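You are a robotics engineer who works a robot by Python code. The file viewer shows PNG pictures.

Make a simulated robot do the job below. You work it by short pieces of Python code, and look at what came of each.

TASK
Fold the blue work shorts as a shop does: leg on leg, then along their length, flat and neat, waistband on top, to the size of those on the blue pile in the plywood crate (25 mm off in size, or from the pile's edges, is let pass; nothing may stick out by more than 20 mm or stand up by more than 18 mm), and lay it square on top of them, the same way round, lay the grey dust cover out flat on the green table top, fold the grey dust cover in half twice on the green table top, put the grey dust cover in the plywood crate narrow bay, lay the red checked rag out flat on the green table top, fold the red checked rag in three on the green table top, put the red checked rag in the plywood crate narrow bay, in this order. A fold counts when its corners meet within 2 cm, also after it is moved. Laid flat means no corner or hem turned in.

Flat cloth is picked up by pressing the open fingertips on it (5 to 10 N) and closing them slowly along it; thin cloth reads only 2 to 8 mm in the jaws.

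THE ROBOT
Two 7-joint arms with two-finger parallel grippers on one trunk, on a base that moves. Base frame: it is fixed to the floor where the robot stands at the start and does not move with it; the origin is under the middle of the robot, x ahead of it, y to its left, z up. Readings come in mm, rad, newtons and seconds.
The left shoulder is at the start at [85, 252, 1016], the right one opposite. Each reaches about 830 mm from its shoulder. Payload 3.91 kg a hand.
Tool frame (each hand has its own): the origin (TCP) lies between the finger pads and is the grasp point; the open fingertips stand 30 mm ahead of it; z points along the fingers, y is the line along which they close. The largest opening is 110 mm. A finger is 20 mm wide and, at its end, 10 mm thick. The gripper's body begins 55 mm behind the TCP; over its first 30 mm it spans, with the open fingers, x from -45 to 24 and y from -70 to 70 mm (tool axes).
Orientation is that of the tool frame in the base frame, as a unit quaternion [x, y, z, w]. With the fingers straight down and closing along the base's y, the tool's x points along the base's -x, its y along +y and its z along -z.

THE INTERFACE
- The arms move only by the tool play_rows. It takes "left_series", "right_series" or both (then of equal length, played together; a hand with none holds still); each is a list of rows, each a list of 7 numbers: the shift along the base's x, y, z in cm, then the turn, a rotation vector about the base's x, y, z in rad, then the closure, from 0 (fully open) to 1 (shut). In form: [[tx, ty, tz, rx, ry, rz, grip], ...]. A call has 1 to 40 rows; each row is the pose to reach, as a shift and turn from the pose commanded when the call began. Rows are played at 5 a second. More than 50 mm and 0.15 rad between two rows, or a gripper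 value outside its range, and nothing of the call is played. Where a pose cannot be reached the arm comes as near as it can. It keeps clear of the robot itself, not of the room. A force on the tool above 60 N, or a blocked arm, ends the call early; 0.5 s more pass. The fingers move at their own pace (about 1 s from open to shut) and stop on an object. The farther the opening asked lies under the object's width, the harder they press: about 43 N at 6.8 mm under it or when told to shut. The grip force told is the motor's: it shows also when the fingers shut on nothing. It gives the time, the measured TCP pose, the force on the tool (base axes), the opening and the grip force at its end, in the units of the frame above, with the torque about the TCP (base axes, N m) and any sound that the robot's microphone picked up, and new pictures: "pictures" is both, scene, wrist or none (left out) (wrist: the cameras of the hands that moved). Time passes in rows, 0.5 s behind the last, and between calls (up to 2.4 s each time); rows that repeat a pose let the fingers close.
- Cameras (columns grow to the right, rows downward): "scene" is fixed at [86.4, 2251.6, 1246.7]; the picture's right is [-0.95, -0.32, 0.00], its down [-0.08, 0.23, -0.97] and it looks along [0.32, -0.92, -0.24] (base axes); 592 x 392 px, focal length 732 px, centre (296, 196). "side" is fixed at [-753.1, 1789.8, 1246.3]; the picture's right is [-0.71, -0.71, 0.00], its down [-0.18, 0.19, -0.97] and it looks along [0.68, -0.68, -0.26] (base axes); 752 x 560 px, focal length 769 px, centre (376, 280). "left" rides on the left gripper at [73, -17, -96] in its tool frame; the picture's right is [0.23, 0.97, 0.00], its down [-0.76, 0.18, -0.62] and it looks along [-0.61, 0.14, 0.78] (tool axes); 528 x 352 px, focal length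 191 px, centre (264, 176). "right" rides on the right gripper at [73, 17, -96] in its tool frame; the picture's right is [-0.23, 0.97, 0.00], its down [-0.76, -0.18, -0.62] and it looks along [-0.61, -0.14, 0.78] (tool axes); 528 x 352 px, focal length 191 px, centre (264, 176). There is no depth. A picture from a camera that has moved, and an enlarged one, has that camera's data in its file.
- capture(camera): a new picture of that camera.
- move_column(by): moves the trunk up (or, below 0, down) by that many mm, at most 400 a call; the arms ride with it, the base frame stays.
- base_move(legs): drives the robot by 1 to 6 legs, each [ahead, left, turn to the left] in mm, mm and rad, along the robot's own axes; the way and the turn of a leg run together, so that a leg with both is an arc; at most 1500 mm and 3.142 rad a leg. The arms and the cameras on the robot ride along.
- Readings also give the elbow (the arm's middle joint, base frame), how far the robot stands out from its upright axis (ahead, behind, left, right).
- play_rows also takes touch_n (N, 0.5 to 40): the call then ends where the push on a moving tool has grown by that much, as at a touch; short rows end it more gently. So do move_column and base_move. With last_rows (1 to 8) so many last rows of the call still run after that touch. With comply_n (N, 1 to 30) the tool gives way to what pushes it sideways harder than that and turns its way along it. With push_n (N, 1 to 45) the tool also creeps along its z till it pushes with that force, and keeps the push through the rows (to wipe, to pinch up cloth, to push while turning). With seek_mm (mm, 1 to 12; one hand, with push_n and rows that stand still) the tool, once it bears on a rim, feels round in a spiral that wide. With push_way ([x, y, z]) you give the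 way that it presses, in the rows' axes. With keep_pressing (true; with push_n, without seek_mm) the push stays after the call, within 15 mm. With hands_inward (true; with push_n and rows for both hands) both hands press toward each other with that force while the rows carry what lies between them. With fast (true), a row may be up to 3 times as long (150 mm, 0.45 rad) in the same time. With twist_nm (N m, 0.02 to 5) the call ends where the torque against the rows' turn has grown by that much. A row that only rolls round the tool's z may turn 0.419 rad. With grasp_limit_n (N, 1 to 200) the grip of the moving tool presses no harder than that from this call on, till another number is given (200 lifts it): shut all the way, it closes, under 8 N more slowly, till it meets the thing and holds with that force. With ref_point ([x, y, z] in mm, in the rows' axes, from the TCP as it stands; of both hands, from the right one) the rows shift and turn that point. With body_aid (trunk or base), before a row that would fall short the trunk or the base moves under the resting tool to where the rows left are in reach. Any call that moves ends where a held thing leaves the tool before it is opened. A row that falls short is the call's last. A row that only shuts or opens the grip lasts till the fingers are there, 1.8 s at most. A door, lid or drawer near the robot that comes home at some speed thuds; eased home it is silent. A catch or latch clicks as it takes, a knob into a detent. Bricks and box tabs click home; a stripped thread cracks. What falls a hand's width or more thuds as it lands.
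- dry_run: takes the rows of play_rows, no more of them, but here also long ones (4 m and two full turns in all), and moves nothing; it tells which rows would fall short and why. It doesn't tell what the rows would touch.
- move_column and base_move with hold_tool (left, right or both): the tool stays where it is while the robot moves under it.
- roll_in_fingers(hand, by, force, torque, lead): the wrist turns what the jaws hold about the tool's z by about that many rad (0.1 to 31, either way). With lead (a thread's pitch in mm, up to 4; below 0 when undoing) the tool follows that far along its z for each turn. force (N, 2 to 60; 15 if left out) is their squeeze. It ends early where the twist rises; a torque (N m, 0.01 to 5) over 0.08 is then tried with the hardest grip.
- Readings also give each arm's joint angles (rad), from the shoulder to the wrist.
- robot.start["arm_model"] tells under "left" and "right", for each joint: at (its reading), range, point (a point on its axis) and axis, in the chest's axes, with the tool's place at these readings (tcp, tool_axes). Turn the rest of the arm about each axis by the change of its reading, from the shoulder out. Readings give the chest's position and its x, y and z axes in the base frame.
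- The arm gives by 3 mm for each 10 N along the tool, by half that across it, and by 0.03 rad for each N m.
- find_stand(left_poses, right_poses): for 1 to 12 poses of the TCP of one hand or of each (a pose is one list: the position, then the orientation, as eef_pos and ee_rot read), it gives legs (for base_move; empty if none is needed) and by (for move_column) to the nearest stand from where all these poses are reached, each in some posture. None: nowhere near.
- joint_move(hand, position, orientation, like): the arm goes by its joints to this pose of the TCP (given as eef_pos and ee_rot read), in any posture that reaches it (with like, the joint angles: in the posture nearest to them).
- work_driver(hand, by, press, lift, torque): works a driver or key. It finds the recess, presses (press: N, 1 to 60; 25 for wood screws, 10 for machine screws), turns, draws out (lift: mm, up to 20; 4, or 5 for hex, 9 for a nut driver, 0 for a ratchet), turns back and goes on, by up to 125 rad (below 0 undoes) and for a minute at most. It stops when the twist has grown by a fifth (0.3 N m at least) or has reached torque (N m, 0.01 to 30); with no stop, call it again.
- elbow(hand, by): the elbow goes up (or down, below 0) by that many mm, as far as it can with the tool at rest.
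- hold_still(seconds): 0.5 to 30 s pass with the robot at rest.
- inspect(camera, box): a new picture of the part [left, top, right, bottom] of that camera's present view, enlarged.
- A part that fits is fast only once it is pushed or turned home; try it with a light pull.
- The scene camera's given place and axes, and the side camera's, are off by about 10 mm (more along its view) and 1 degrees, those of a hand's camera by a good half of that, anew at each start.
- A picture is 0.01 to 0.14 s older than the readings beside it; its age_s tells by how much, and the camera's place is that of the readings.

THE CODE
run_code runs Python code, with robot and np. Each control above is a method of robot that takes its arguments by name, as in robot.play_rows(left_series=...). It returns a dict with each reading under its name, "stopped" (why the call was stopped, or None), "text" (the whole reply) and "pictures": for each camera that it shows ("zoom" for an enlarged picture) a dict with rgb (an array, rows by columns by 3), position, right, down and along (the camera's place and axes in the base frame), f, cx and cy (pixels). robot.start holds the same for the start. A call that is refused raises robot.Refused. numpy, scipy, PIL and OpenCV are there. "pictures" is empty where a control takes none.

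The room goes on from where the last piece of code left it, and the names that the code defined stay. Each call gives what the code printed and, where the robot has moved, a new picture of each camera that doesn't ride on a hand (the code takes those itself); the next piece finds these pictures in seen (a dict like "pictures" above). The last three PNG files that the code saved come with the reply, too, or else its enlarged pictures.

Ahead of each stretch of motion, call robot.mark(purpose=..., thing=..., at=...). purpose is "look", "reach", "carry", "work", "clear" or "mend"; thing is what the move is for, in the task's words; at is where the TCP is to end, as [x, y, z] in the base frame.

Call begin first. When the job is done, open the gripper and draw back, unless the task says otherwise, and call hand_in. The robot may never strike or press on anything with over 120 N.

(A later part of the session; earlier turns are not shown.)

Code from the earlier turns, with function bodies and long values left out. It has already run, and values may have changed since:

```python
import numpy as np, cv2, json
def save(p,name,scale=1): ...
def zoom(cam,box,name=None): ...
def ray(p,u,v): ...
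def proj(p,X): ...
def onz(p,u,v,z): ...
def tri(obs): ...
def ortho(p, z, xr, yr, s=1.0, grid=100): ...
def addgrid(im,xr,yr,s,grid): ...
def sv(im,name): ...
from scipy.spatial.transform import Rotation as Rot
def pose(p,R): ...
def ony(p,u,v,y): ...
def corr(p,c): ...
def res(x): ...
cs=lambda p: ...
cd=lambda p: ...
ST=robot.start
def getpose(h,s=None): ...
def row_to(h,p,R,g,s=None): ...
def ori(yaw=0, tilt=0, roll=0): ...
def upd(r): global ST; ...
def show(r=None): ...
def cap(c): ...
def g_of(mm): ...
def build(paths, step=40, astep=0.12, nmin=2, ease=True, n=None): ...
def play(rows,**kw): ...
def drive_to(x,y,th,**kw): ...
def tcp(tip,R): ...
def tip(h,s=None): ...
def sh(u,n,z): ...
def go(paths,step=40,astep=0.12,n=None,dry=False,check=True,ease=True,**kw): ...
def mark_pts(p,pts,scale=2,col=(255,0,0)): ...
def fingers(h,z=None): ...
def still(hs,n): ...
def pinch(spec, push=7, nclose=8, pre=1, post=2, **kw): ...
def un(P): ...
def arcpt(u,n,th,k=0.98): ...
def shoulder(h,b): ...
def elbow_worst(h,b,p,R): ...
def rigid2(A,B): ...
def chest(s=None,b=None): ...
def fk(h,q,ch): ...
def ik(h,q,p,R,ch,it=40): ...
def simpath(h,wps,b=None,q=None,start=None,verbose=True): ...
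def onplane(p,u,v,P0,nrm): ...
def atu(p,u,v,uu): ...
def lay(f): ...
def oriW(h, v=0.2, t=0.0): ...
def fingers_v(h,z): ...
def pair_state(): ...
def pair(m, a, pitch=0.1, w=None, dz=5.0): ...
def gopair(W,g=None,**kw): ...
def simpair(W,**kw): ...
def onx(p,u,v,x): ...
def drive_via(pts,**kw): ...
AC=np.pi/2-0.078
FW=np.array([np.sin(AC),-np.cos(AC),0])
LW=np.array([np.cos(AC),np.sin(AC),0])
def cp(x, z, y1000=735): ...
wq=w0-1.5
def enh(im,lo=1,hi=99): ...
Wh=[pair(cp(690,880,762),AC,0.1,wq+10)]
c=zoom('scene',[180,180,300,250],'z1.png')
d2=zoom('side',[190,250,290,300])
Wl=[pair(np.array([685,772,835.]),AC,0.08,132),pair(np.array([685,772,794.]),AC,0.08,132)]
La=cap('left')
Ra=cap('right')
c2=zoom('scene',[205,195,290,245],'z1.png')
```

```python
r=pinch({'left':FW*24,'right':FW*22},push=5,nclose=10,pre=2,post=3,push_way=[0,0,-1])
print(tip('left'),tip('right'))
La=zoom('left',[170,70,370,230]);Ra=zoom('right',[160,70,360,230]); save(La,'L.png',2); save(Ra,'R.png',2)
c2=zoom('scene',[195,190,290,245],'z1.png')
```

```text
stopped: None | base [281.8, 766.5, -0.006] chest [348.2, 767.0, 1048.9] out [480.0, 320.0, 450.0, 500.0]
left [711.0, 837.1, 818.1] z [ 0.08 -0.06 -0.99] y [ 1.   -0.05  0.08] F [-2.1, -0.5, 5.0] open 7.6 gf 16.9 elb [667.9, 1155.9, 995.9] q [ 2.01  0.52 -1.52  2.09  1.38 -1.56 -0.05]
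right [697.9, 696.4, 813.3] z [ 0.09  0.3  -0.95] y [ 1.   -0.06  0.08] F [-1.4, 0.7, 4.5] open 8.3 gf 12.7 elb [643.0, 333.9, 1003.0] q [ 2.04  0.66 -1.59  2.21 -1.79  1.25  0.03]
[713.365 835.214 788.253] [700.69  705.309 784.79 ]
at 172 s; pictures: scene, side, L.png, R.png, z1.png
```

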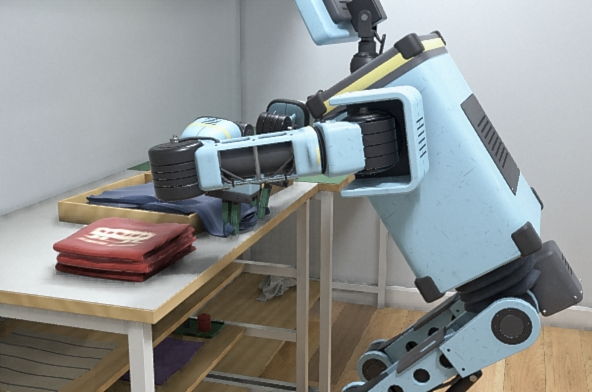

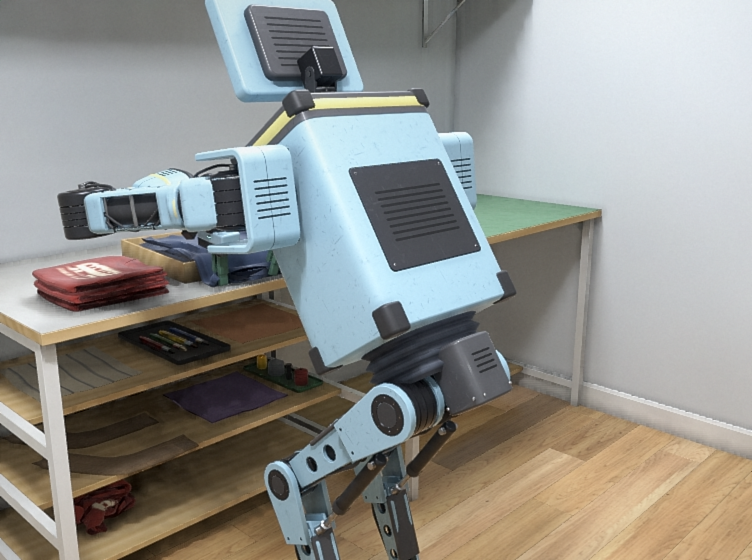

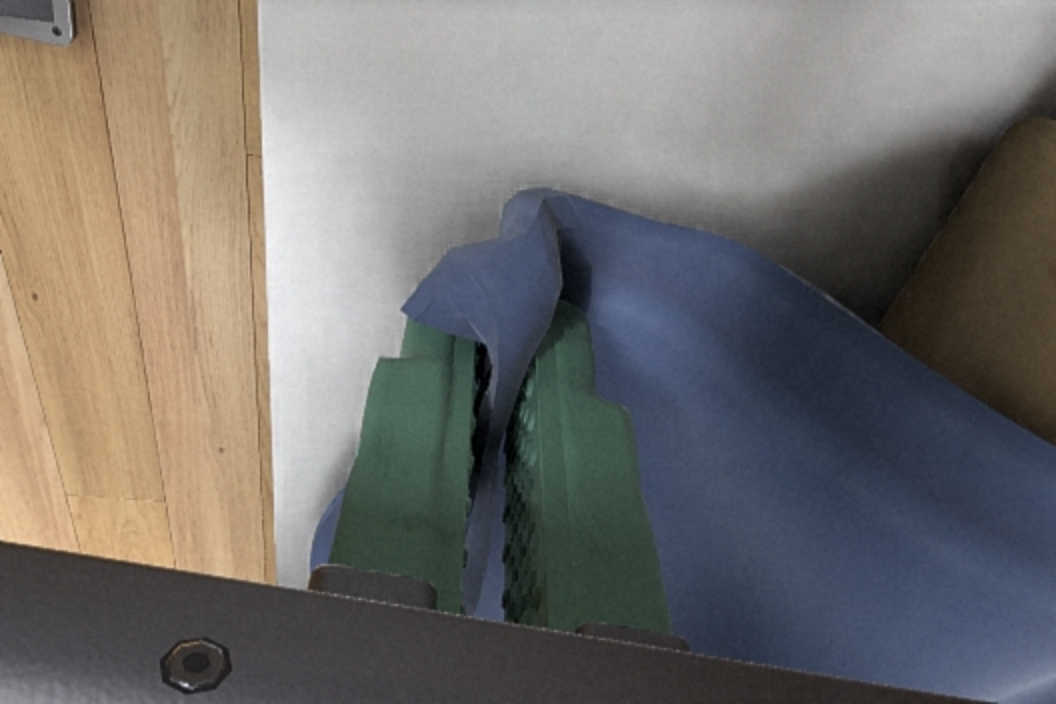

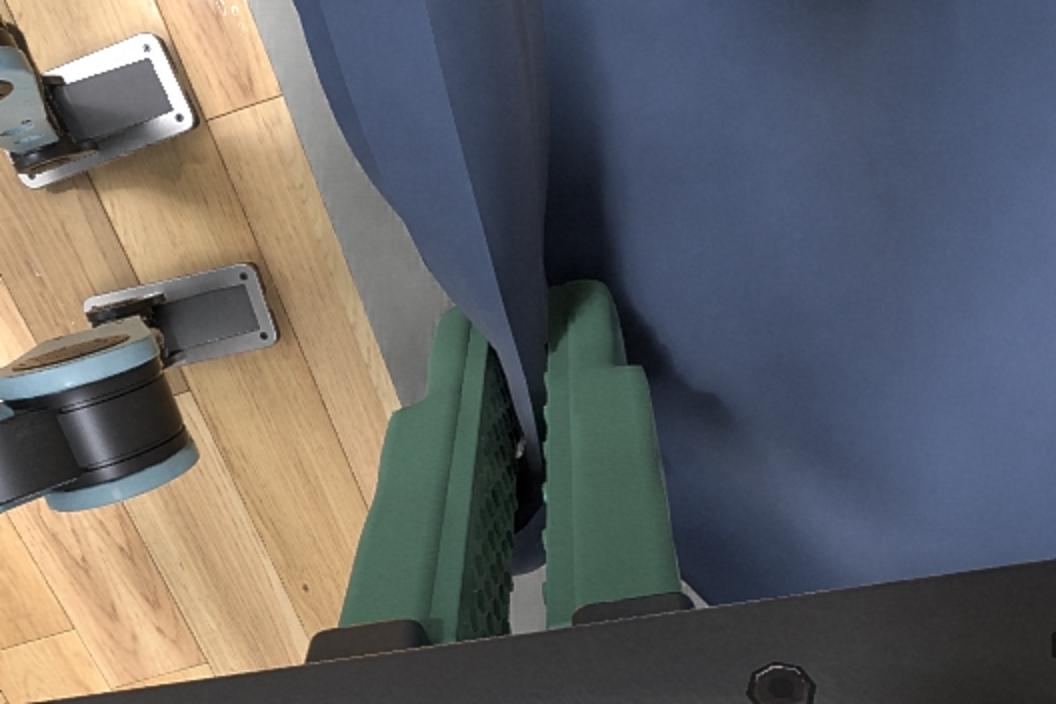

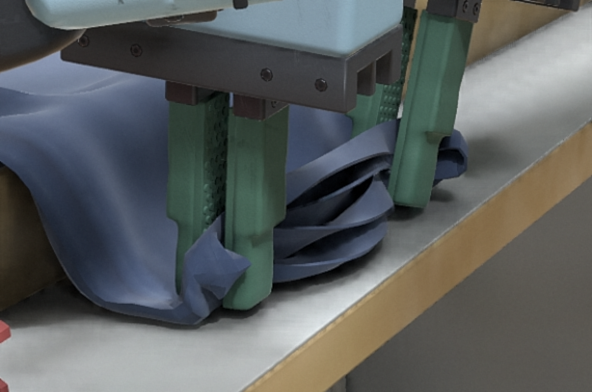

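```python
m0,a0,w0=pair_state(); print(m0,a0,w0)
RL_0=Rot.from_rotvec(-LW*0.02)*getpose('left')[1]; RR_0=Rot.from_rotvec(-LW*0.02)*getpose('right')[1]
wq=w0-0.5
Wd=[pair([706,771,835],AC,0.1,wq),pair([680,772,885],AC,0.1,wq),pair([625,773,900],AC,0.05,wq)]
simpair(Wd); gopair(Wd,dry=True)
Wd2=Wd[:2]+[pair([600,773,900],AC,0.0,wq)]
simpair(Wd2); gopair(Wd2,dry=True)
```

```text
[707.028 770.262 786.521] 1.4735316802269907 130.52132705292803
left q [ 2.21  0.49 -1.31  2.31  1.73 -1.7   0.23] min margin 0.21 j4 err 0 elbow [ 673. 1149. 1061.] min y 1149 z 1009
right q [ 2.25  0.64 -1.39  2.42 -1.47  1.38  0.26] min margin 0.09 j4 err 0 elbow [ 645.  338. 1071.] min y 334 z 1016
DRY 5 every row is in reach
left q [ 2.21  0.47 -1.3   2.34  1.79 -1.7   0.29] min margin 0.17 j4 err 0 elbow [ 675. 1144. 1061.] min y 1144 z 1009
right q [ 2.25  0.64 -1.38  2.47 -1.42  1.37  0.31] min margin 0.05 j4 err 0 elbow [ 646.  339. 1071.] min y 334 z 1016
DRY 6 every row is in reach
at 172 s; pictures: scene, side
```

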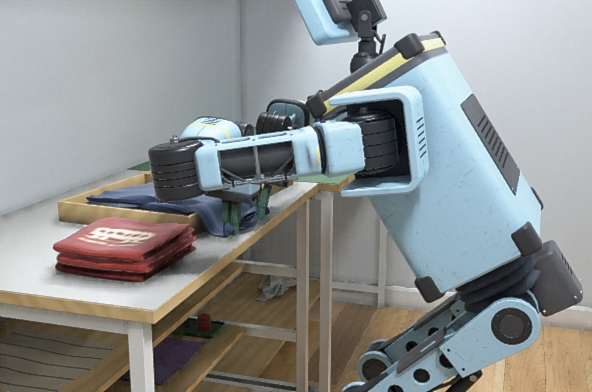

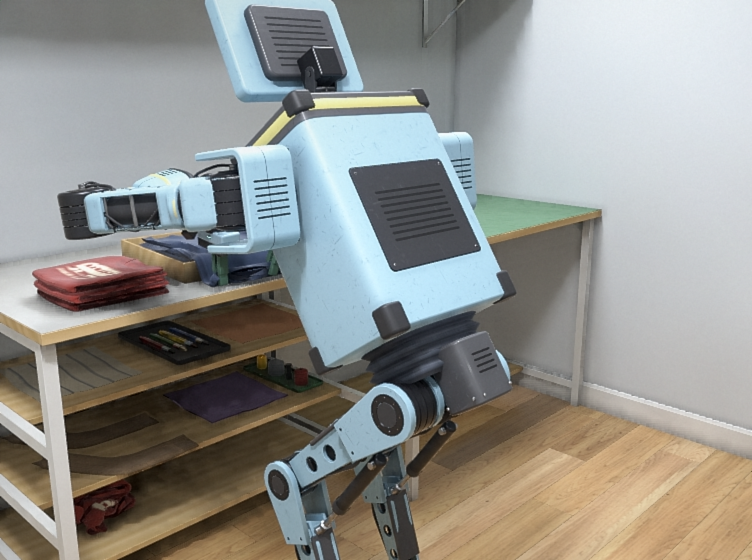

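```python
robot.mark(purpose='work',thing='blue work shorts',at=[1060,745,865])
c0=zoom('scene',[70,165,230,235])
gopair(Wd,step=14)
La=cap('left');Ra=cap('right'); save(La,'L.png',2)
c=zoom('scene',[70,165,230,235]); sv(np.vstack([c0['rgb'],c['rgb']]),'z1.png')
a=ortho(cs(c0),820,(720,1180),(450,950),1.2,50); b=ortho(cs(c),820,(720,1180),(450,950),1.2,50)
sv(np.hstack([a,b]),'o1.png')
```

```text
stopped: None | base [281.8, 766.5, -0.006] chest [349.1, 766.8, 1048.2] out [450.0, 320.0, 450.0, 500.0]
left [629.9, 840.8, 930.5] z [ 0.05 -0.05 -1.  ] y [ 1.   -0.03  0.05] F [0.6, -1.0, 0.0] open 7.2 gf 14.9 elb [673.0, 1149.2, 1060.1] q [ 2.21  0.49 -1.32  2.31  1.73 -1.7   0.23]
right [619.3, 698.2, 923.4] z [ 0.05  0.3  -0.95] y [ 1.   -0.04  0.04] F [1.0, 0.8, -0.7] open 7.9 gf 12.2 elb [645.7, 337.1, 1065.0] q [ 2.24  0.65 -1.38  2.42 -1.47  1.39  0.26]
at 176 s; pictures: scene, side, L.png, z1.png, o1.png
```

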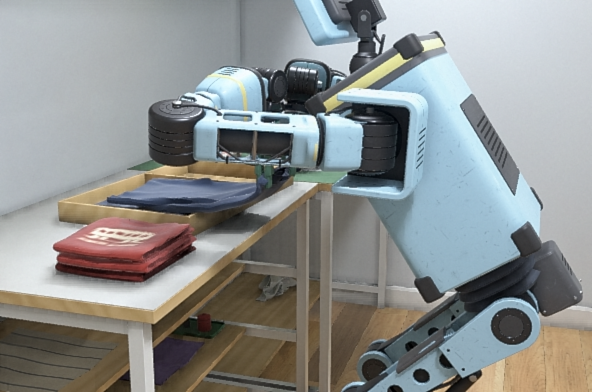

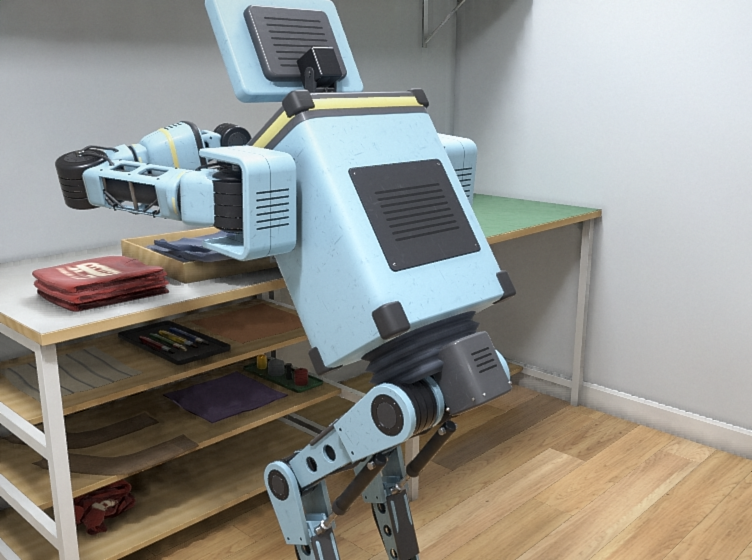

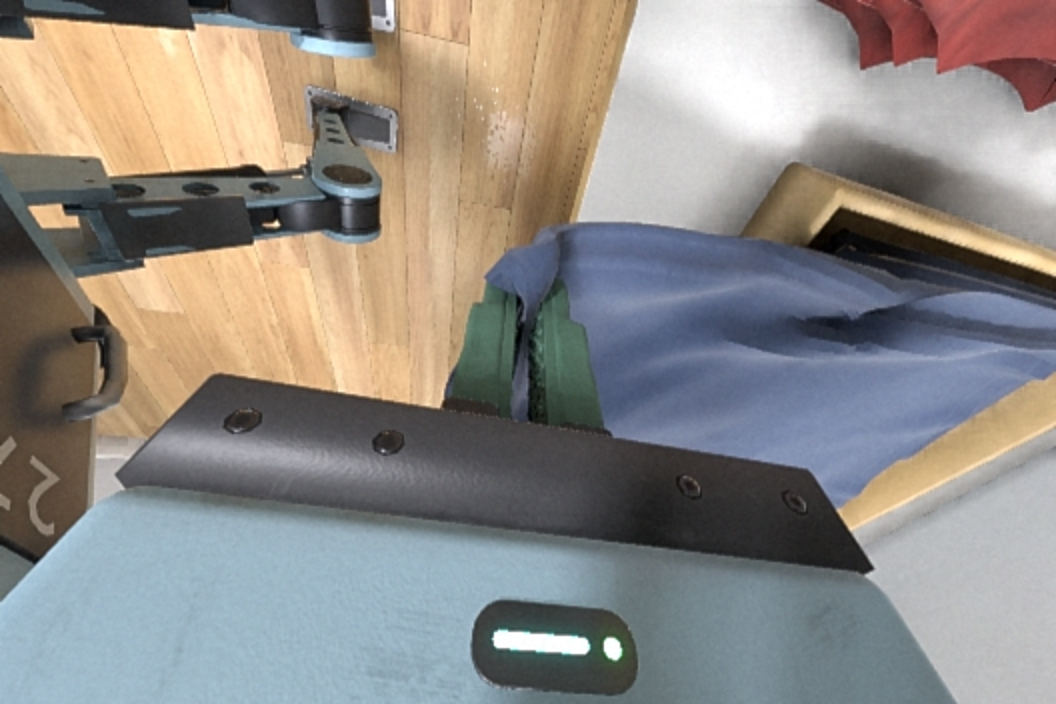

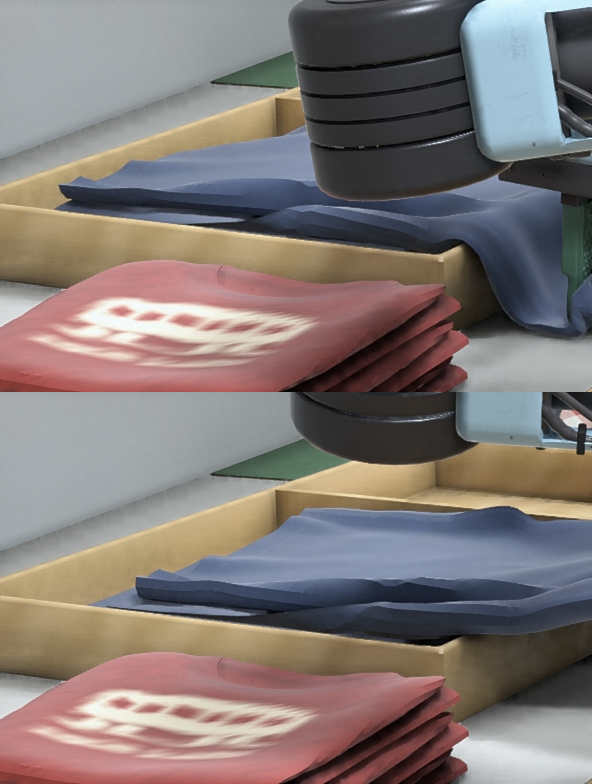

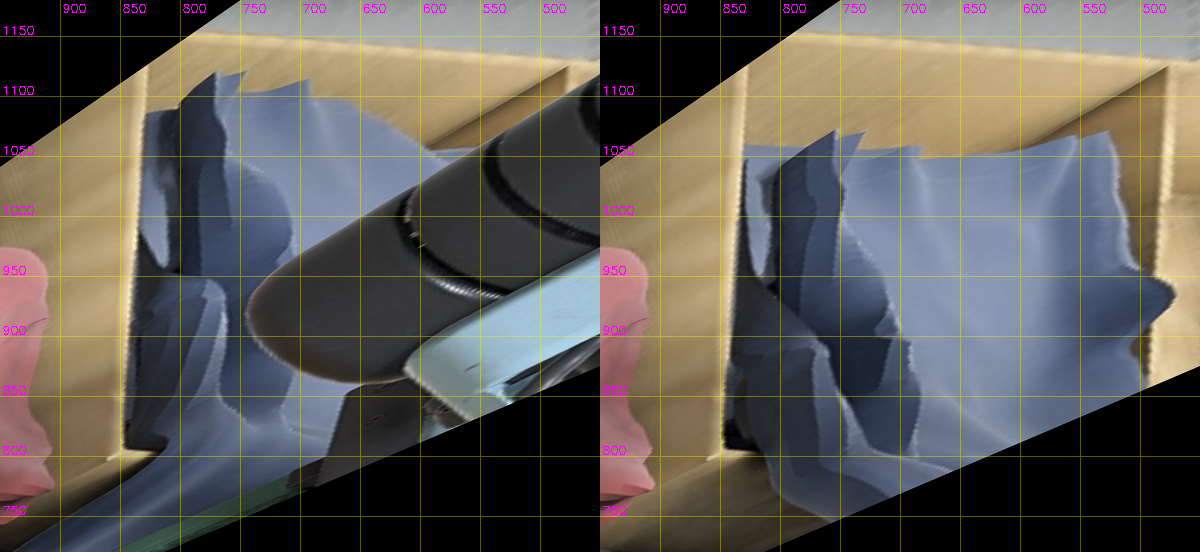

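```python
gopair([pair([597,773,905],AC,0.0,wq)],step=12)
c1=zoom('scene',[70,165,230,235])
Wu=[pair([680,772,985],AC,0.0,wq),pair([790,768,1040],AC,0.05,wq)]
simpair(Wu); gopair(Wu,dry=True)
a=ortho(cs(c),820,(720,1180),(450,950),1.2,50); b=ortho(cs(c1),820,(720,1180),(450,950),1.2,50)
sv(np.hstack([a,b]),'o1.png'); save(c1,'z1.png',1.5)
```

```text
stopped: None | base [281.8, 766.5, -0.006] chest [348.8, 767.2, 1049.1] out [460.0, 320.0, 450.0, 490.0]
left [601.9, 839.8, 937.5] z [ 0.01 -0.06 -1.  ] y [ 1.   -0.03  0.01] F [0.4, -0.8, -0.1] open 7.2 gf 14.2 elb [675.0, 1142.9, 1065.0] q [ 2.22  0.47 -1.29  2.35  1.8  -1.7   0.31]
right [591.5, 699.7, 931.4] z [ 0.01  0.3  -0.95] y [ 1.   -0.03  0.  ] F [0.8, -0.2, -0.3] open 7.9 gf 11.9 elb [648.1, 342.0, 1076.0] q [ 2.27  0.63 -1.37  2.47 -1.4   1.38  0.33]
left q [ 2.41  0.34 -1.23  1.52  1.77 -1.93 -0.34] min margin 0.08 j6 err 0 elbow [ 677. 1102. 1128.] min y 1102 z 1077
right q [ 2.42  0.51 -1.28  1.67 -1.24  1.64 -0.28] min margin 0.15 j4 err 0 elbow [ 657.  378. 1125.] min y 339 z 1086
DRY 7 every row is in reach
at 177 s; pictures: scene, side, o1.png, z1.png
```

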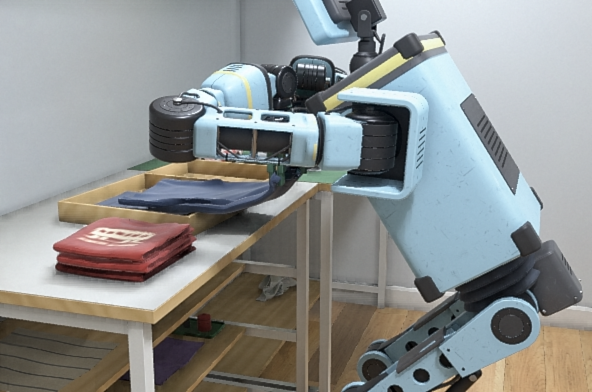

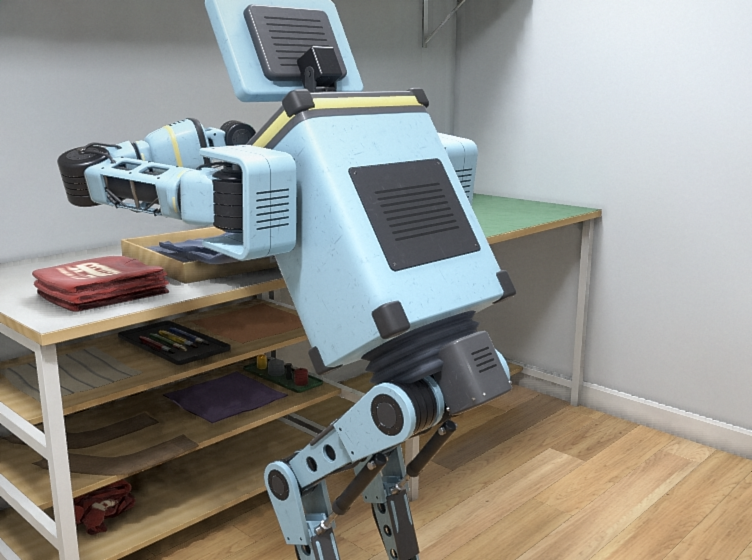

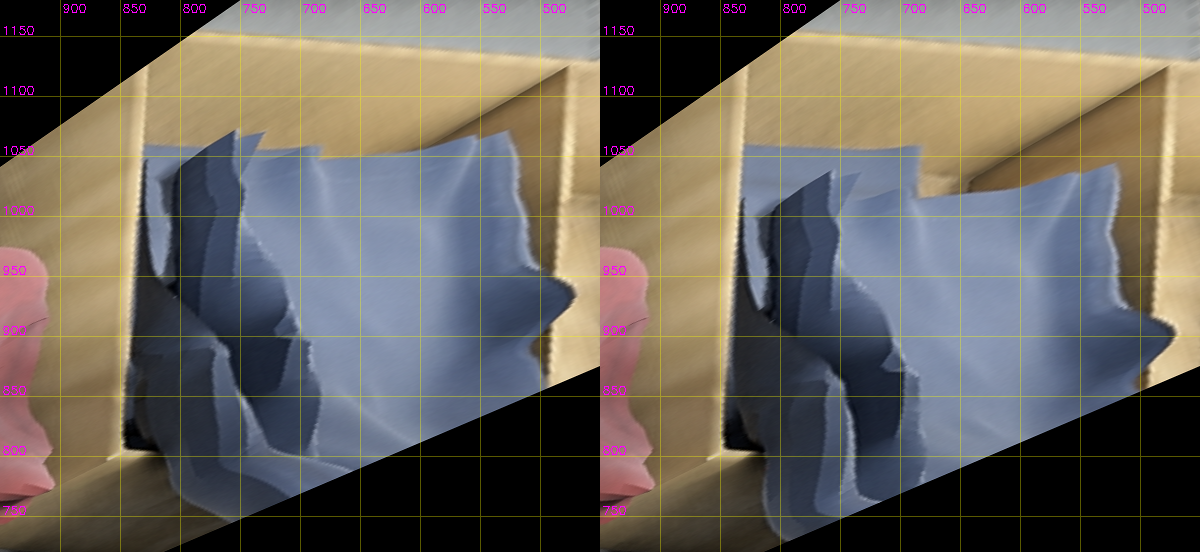

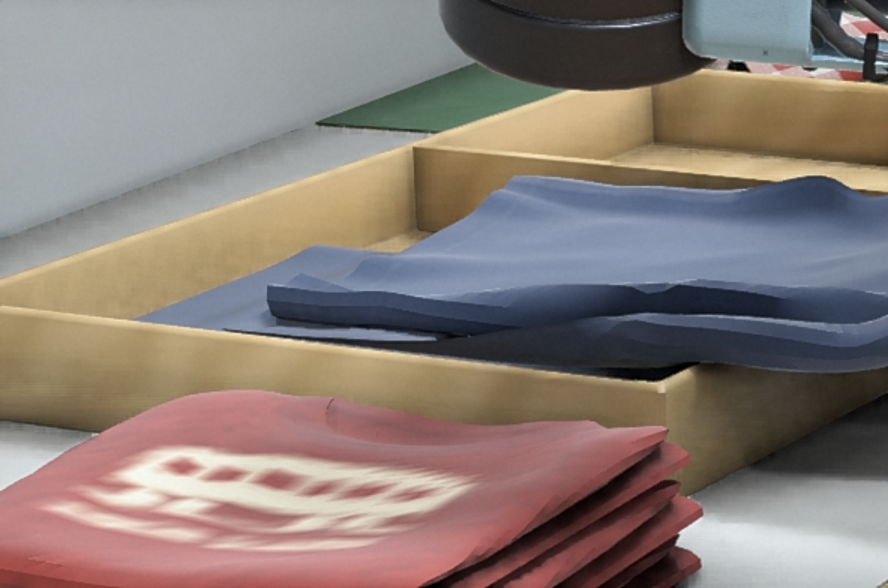

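```python
gopair([pair([650,772,965],AC,0.0,wq),pair([722,771,1018],AC,0.03,wq)],step=18)
b=ST['robot x, y, heading']; drive_to(b[0]+150,b[1]-12,b[2])
print(pair_state())
La=cap('left');Ra=cap('right'); save(La,'L.png',2); save(Ra,'R.png',2)
c=zoom('scene',[70,100,270,235],'z1.png')
```

```text
stopped: None | base [281.9, 766.5, -0.006] chest [349.0, 767.1, 1049.4] out [500.0, 320.0, 440.0, 480.0]
left [726.5, 836.8, 1050.8] z [ 0.02 -0.06 -1.  ] y [ 1.   -0.04  0.03] F [0.1, -0.8, -0.2] open 7.2 gf 14.1 elb [656.1, 1137.0, 1155.2] q [ 2.52  0.45 -1.38  1.81  1.96 -1.75 -0.17]
right [716.1, 696.6, 1044.1] z [ 0.04  0.31 -0.95] y [ 1.   -0.04  0.03] F [0.2, -0.1, -0.2] open 7.9 gf 11.6 elb [648.0, 355.1, 1117.1] q [ 2.4   0.58 -1.26  1.95 -1.21  1.58 -0.08]
stopped: None | base [433.5, 756.8, -0.001] chest [498.7, 756.1, 1049.5] out [500.0, 320.0, 440.0, 480.0]
left [875.5, 826.8, 1050.1] z [ 0.02 -0.06 -1.  ] y [ 1.   -0.03  0.03] F [0.2, -0.5, -0.4] open 7.2 gf 14.5 elb [805.0, 1127.0, 1153.8] q [ 2.52  0.45 -1.38  1.81  1.96 -1.75 -0.17]
right [865.6, 686.8, 1043.6] z [ 0.04  0.3  -0.95] y [ 1.   -0.04  0.03] F [0.1, 0.1, -0.5] open 7.9 gf 11.5 elb [797.9, 346.0, 1117.0] q [ 2.4   0.58 -1.26  1.95 -1.21  1.58 -0.08]
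(array([ 871.431,  760.485, 1017.6  ]), np.float64(1.4972210625094668), np.float64(129.47828929411446))
at 183 s; pictures: scene, side, L.png, R.png, z1.png
```

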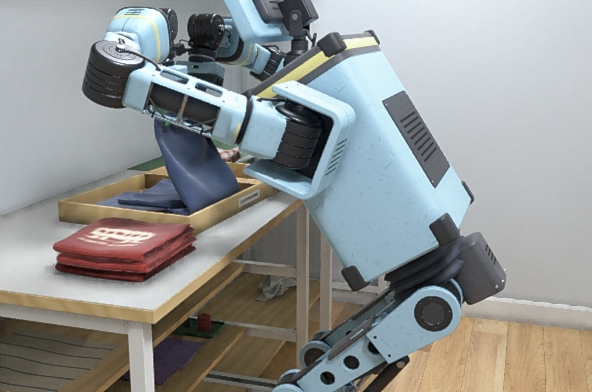

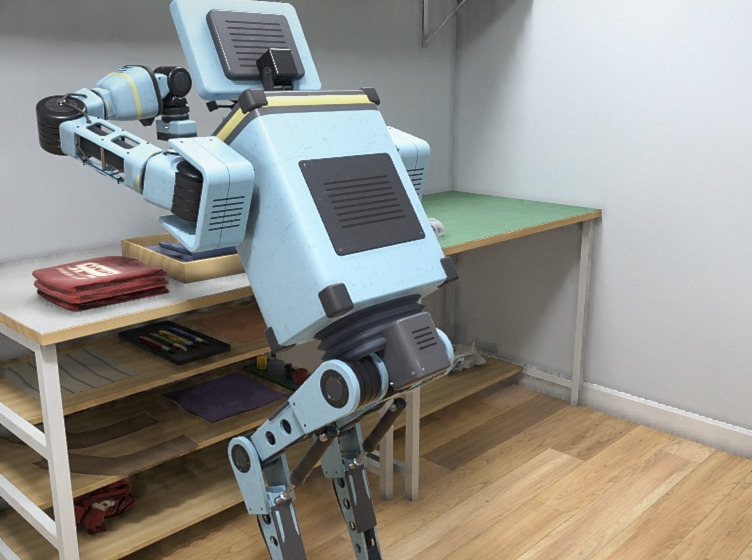

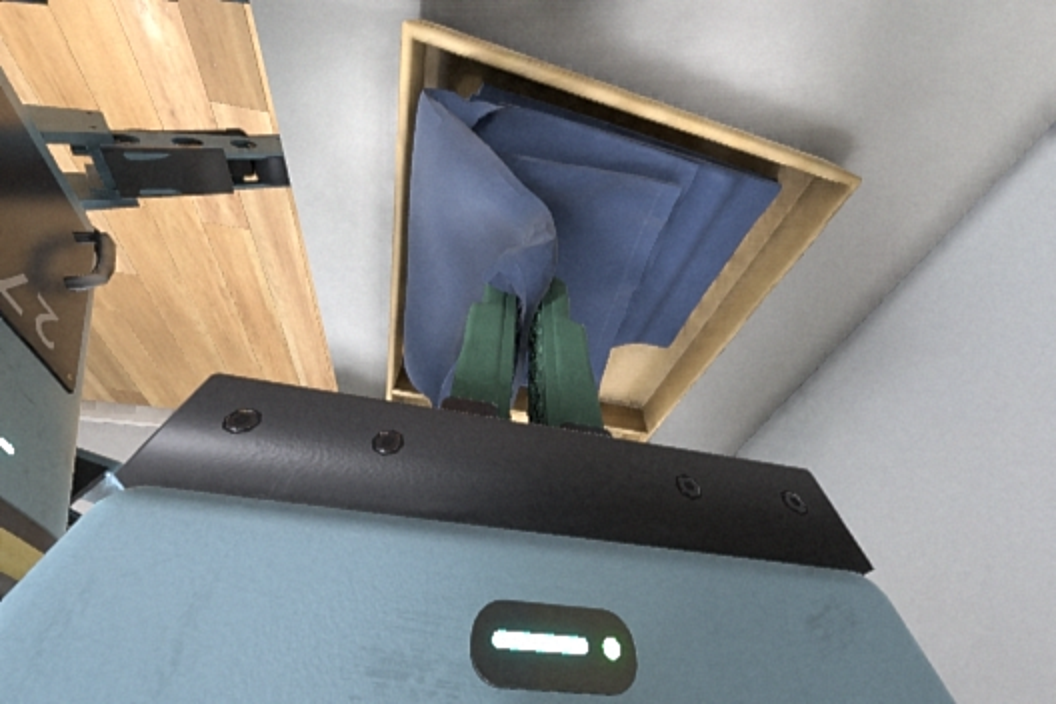

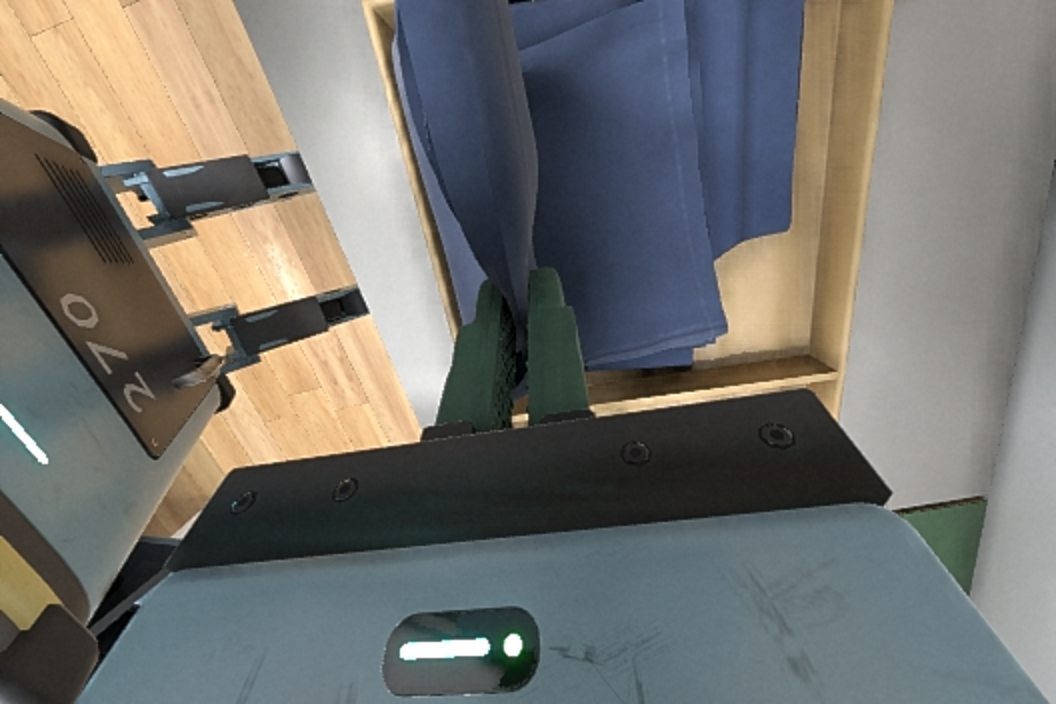

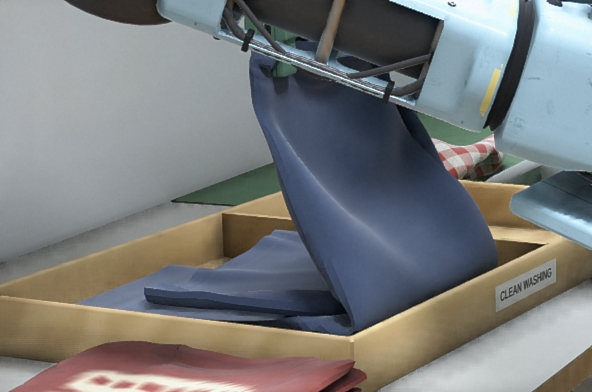

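```python
Laz=zoom('left',[180,0,440,220]); Raz=zoom('right',[170,0,450,210])
sv(np.hstack([enh(ortho(Laz,818,(740,1160),(500,900),1.5,50)),enh(ortho(Raz,813,(740,1160),(500,900),1.5,50))]),'o1.png')
for z in (814,820): print('L: pile far-left',onz(La,778/2,183/2,z),'far-right',onz(La,668/2,346/2,z),'near-left',onz(La,482/2,88/2,z),'top hem',onz(La,681/2,185/2,z+12),'bottom hem',onz(La,698/2,163/2,z+3))
for z in (808,814): print('R: pile far-right',onz(Ra,790/2,229/2,z),'hem outer',onz(Ra,727/2,332/2,z+8),'pile hem',onz(Ra,692/2,362/2,z-8))
```

```text
L: pile far-left [1088.154  839.819  814.   ] far-right [1076.017  654.236  814.   ] near-left [838.985 858.313 814.   ] top hem [1003.576  826.085  826.   ] bottom hem [1013.341  842.113  817.   ]
L: pile far-left [1083.944  841.018  820.   ] far-right [1072.031  658.838  820.   ] near-left [839.344 859.173 820.   ] top hem [1000.816  827.591  832.   ] bottom hem [1010.477  843.281  823.   ]
R: pile far-right [1077.32   656.652  808.   ] hem outer [1016.051  579.713  816.   ] pile hem [986.885 549.395 800.   ]
R: pile far-right [1073.944  657.843  814.   ] hem outer [1013.671  582.281  822.   ] pile hem [985.1   552.357 806.   ]
at 183 s; pictures: o1.png
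```

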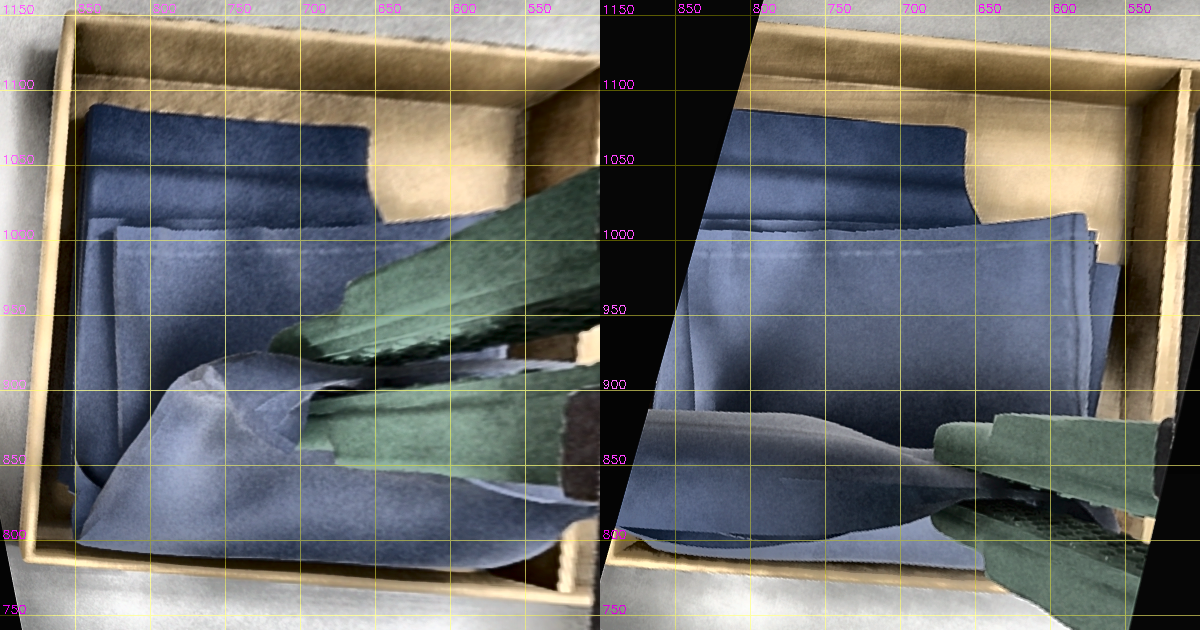

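```python
Wf=[pair([930,755,962],AC,-0.05,wq),pair([990,750,902],AC,-0.18,wq),pair([1036,747,850],AC,-0.28,wq)]
simpair(Wf); 
if gopair(Wf,dry=True,step=16):
    gopair(Wf,step=16)
    La=cap('left');Ra=cap('right'); save(La,'L.png',2); save(Ra,'R.png',2)
    c=zoom('scene',[60,140,260,235],'z1.png')
```

```text
left q [ 2.21  0.06 -1.58  0.77  1.82 -1.79 -0.86] min margin 0.22 j6 err 0 elbow [ 849.  998. 1054.] min y 998 z 1054
right q [ 2.1   0.32 -1.42  1.07 -1.26  1.62 -0.72] min margin 0.39 j6 err 0 elbow [ 840.  426. 1024.] min y 347 z 1024
DRY 18 every row is in reach
stopped: None | base [434.0, 756.8, -0.001] chest [498.2, 756.1, 1050.7] out [730.0, 320.0, 320.0, 400.0]
left [1048.7, 812.5, 881.5] z [-0.27 -0.03 -0.96] y [ 0.96 -0.03 -0.27] F [-0.8, -1.9, 0.0] open 7.2 gf 14.4 elb [849.0, 998.0, 1053.9] q [ 2.2   0.06 -1.57  0.78  1.81 -1.78 -0.85]
right [1037.3, 672.7, 874.7] z [-0.25  0.32 -0.91] y [ 0.96 -0.03 -0.27] F [-0.3, 1.0, 0.3] open 7.6 gf 11.5 elb [839.0, 426.0, 1022.9] q [ 2.09  0.32 -1.41  1.08 -1.27  1.62 -0.72]
at 187 s; pictures: scene, side, L.png, R.png, z1.png
```

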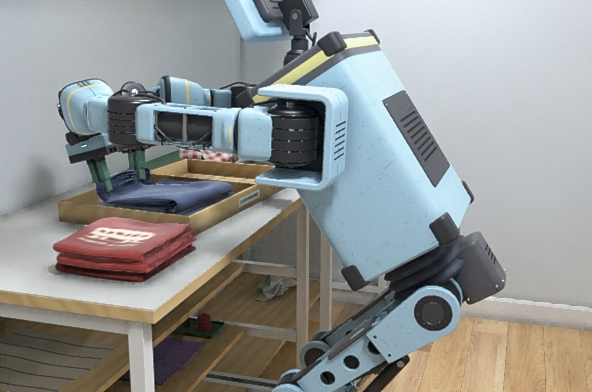

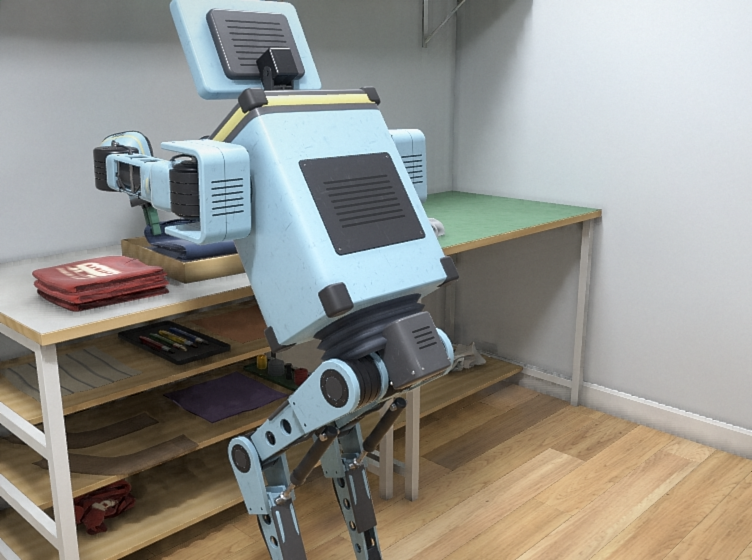

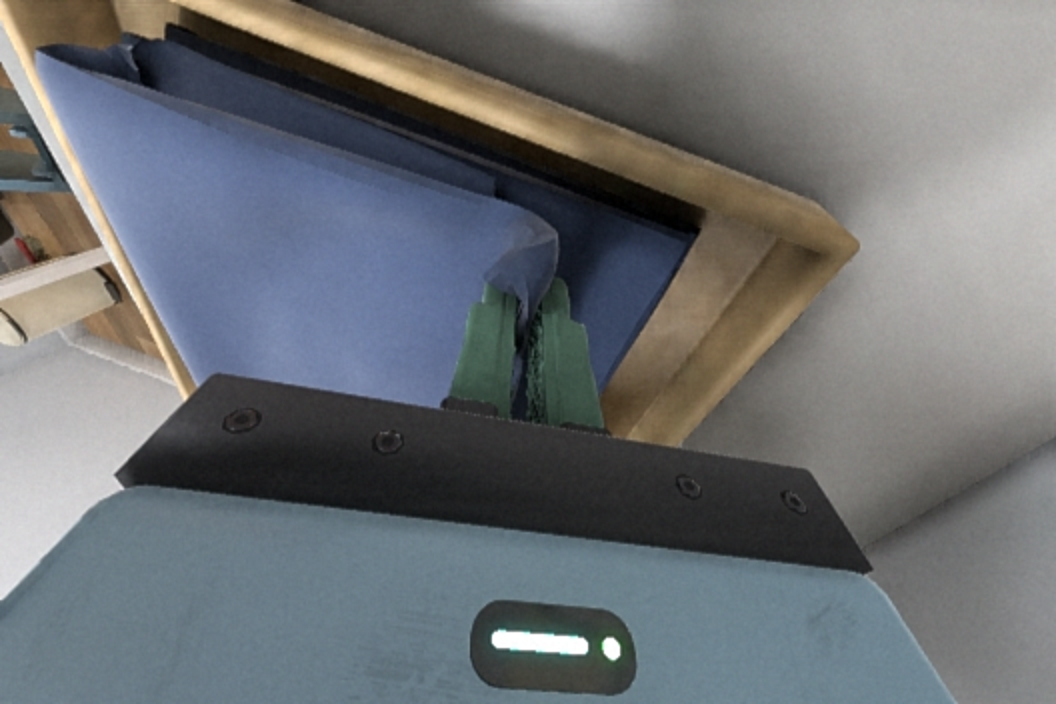

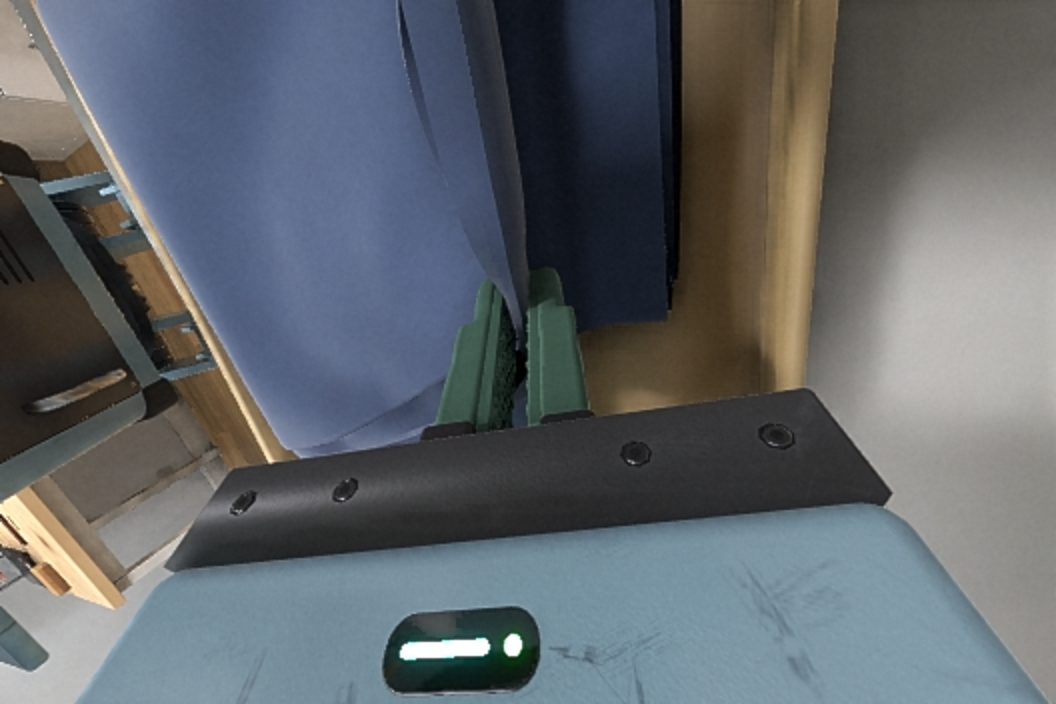

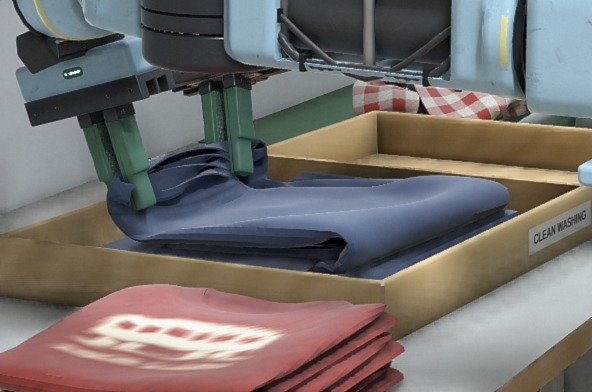

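```python
print('fold left',tri([(La,40/2,52/2),(cs(c),346,243)]),'pile left',onz(La,166/2,28/2,814),ony(cs(c),378,277,850))
for z in (835,845): print(z,'fold L',onz(La,40/2,55/2,z),onz(La,190/2,378/2,z),'R',onz(Ra,45/2,10/2,z),onz(Ra,282/2,447/2,z))
print('fold right',ony(cs(c),509,195,590),'pile right',ony(cs(c),518,213,590))
print('hem',onz(La,495/2,180/2,820))
c2=zoom('scene',[140,175,250,222]); sv(cv2.resize(enh(c2['rgb']),None,fx=1.6,fy=1.6,interpolation=cv2.INTER_CUBIC),'z1.png')
c2=zoom('scene',[80,160,170,222]); sv(cv2.resize(enh(c2['rgb']),None,fx=1.6,fy=1.6,interpolation=cv2.INTER_CUBIC),'z2.png')
d2=zoom('side',[130,210,250,285],'z3.png')
```

```text
fold left (array([834.5, 845.3, 846.3]), [0.6, 0.6]) pile left [858.647 858.728 814.   ] [806.658 850.    823.029]
835 fold L [812.639 839.902 835.   ] [801.74  642.294 835.   ] R [815.495 862.894 835.   ] [817.224 608.811 835.   ]
845 fold L [830.268 843.369 845.   ] [820.147 659.855 845.   ] R [834.236 852.307 845.   ] [835.846 615.795 845.   ]
fold right [810.451 590.    829.219] pile right [802.315 590.    813.956]
hem [1011.441  840.043  820.   ]
at 187 s; pictures: z1.png, z2.png, z3.png
```

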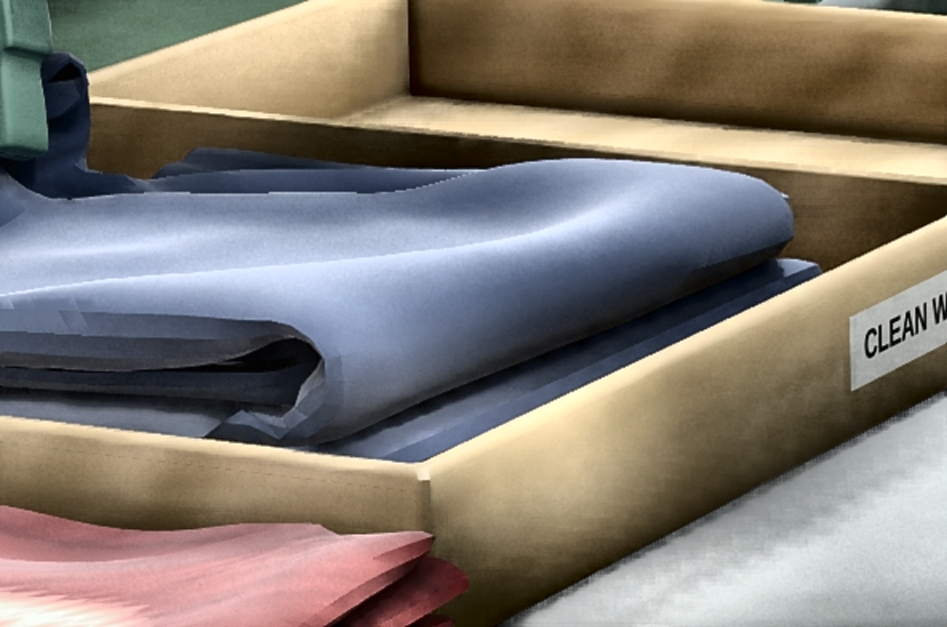

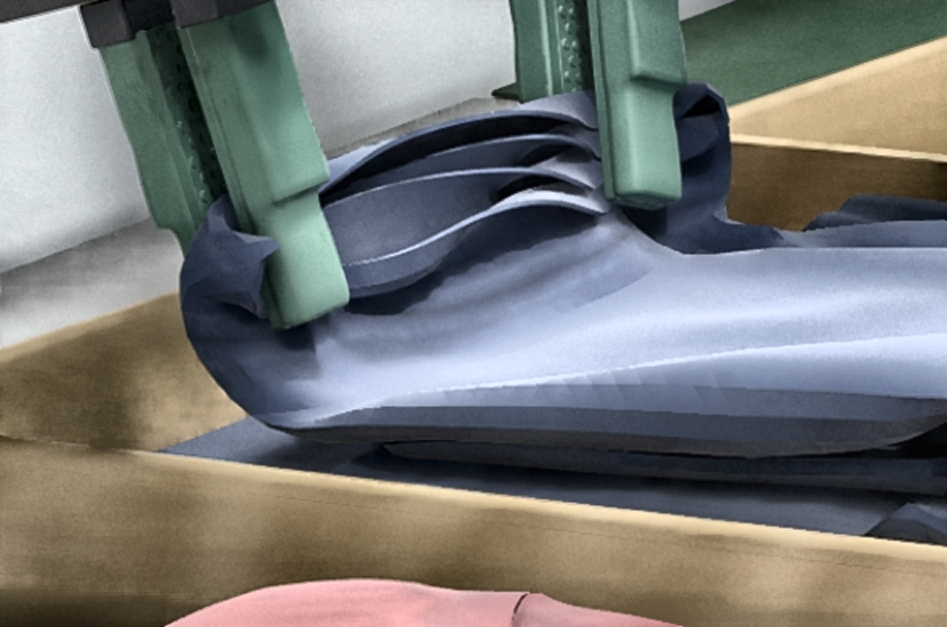

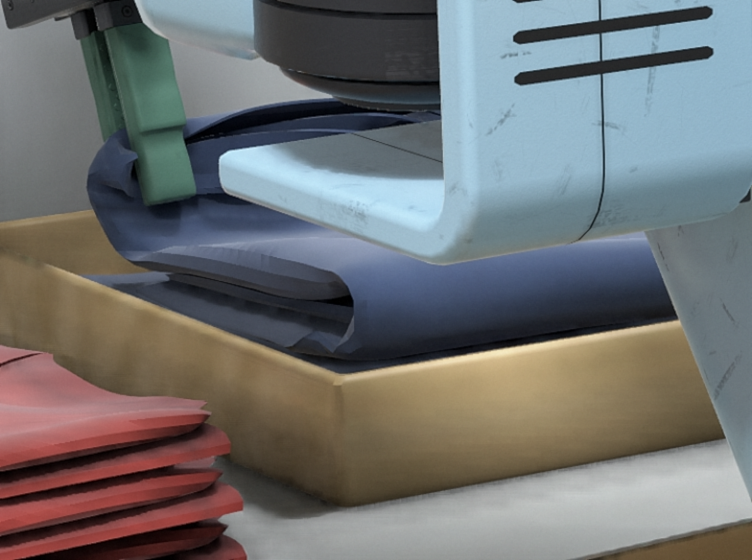

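```python
gopair([pair([1034,747,840],AC+0.04,-0.33,wq)],step=5)
robot.mark(purpose='clear',thing='blue work shorts',at=[1040,747,960])
gopair([pair([1040,747,843],AC+0.04,-0.33,wq)],g=g_of(30),n=4)
W=[pair([1058,747,885],AC+0.04,-0.25,wq+6),pair([1020,750,950],AC,-0.1,wq+30)]
gopair(W,g=g_of(44),step=20)
La=cap('left');Ra=cap('right'); save(La,'L.png',2); save(Ra,'R.png',2)
c=zoom('scene',[70,155,250,235],'z1.png')
```

```text
stopped: None | base [434.0, 756.8, -0.001] chest [498.3, 756.1, 1050.7] out [740.0, 320.0, 310.0, 390.0]
left [1046.8, 813.3, 871.4] z [-0.32 -0.05 -0.95] y [ 0.95  0.01 -0.32] F [-0.2, -2.6, 0.8] open 7.2 gf 14.1 elb [848.9, 988.7, 1045.9] q [ 2.17  0.04 -1.57  0.7   1.83 -1.81 -0.85]
right [1041.4, 672.7, 865.2] z [-0.31  0.32 -0.9 ] y [ 0.95  0.01 -0.32] F [0.1, 1.6, 0.7] open 7.6 gf 11.3 elb [842.1, 442.9, 1017.9] q [ 2.08  0.27 -1.41  0.96 -1.25  1.67 -0.81]
stopped: None | base [434.0, 756.8, -0.001] chest [498.4, 756.1, 1050.7] out [740.0, 320.0, 310.0, 380.0]
left [1051.8, 813.7, 873.5] z [-0.32 -0.04 -0.95] y [ 0.95  0.01 -0.32] F [-0.1, -0.8, 0.2] open 30.2 gf 0.1 elb [848.1, 981.1, 1046.9] q [ 2.18  0.01 -1.57  0.65  1.82 -1.83 -0.88]
right [1047.3, 671.9, 866.7] z [-0.31  0.32 -0.9 ] y [ 0.95  0.01 -0.32] F [0.1, 0.1, 0.3] open 30.6 gf 0.2 elb [843.1, 449.1, 1020.0] q [ 2.08  0.25 -1.41  0.92 -1.25  1.68 -0.83]
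stopped: None | base [433.9, 756.8, -0.001] chest [498.4, 756.0, 1048.1] out [670.0, 320.0, 370.0, 440.0]
left [1028.7, 830.5, 981.6] z [-0.1  -0.04 -0.99] y [ 0.99 -0.03 -0.1 ] F [-0.1, -0.5, 0.0] open 43.6 gf 0.1 elb [837.9, 1058.0, 1111.0] q [ 2.38  0.24 -1.53  1.12  1.83 -1.78 -0.68]
right [1015.5, 661.2, 975.5] z [-0.08  0.31 -0.95] y [ 0.99 -0.04 -0.1 ] F [0.4, -0.2, -0.6] open 43.6 gf 0.2 elb [825.0, 387.1, 1076.0] q [ 2.26  0.44 -1.37  1.34 -1.27  1.63 -0.56]
at 191 s; pictures: scene, side, L.png, R.png, z1.png
```

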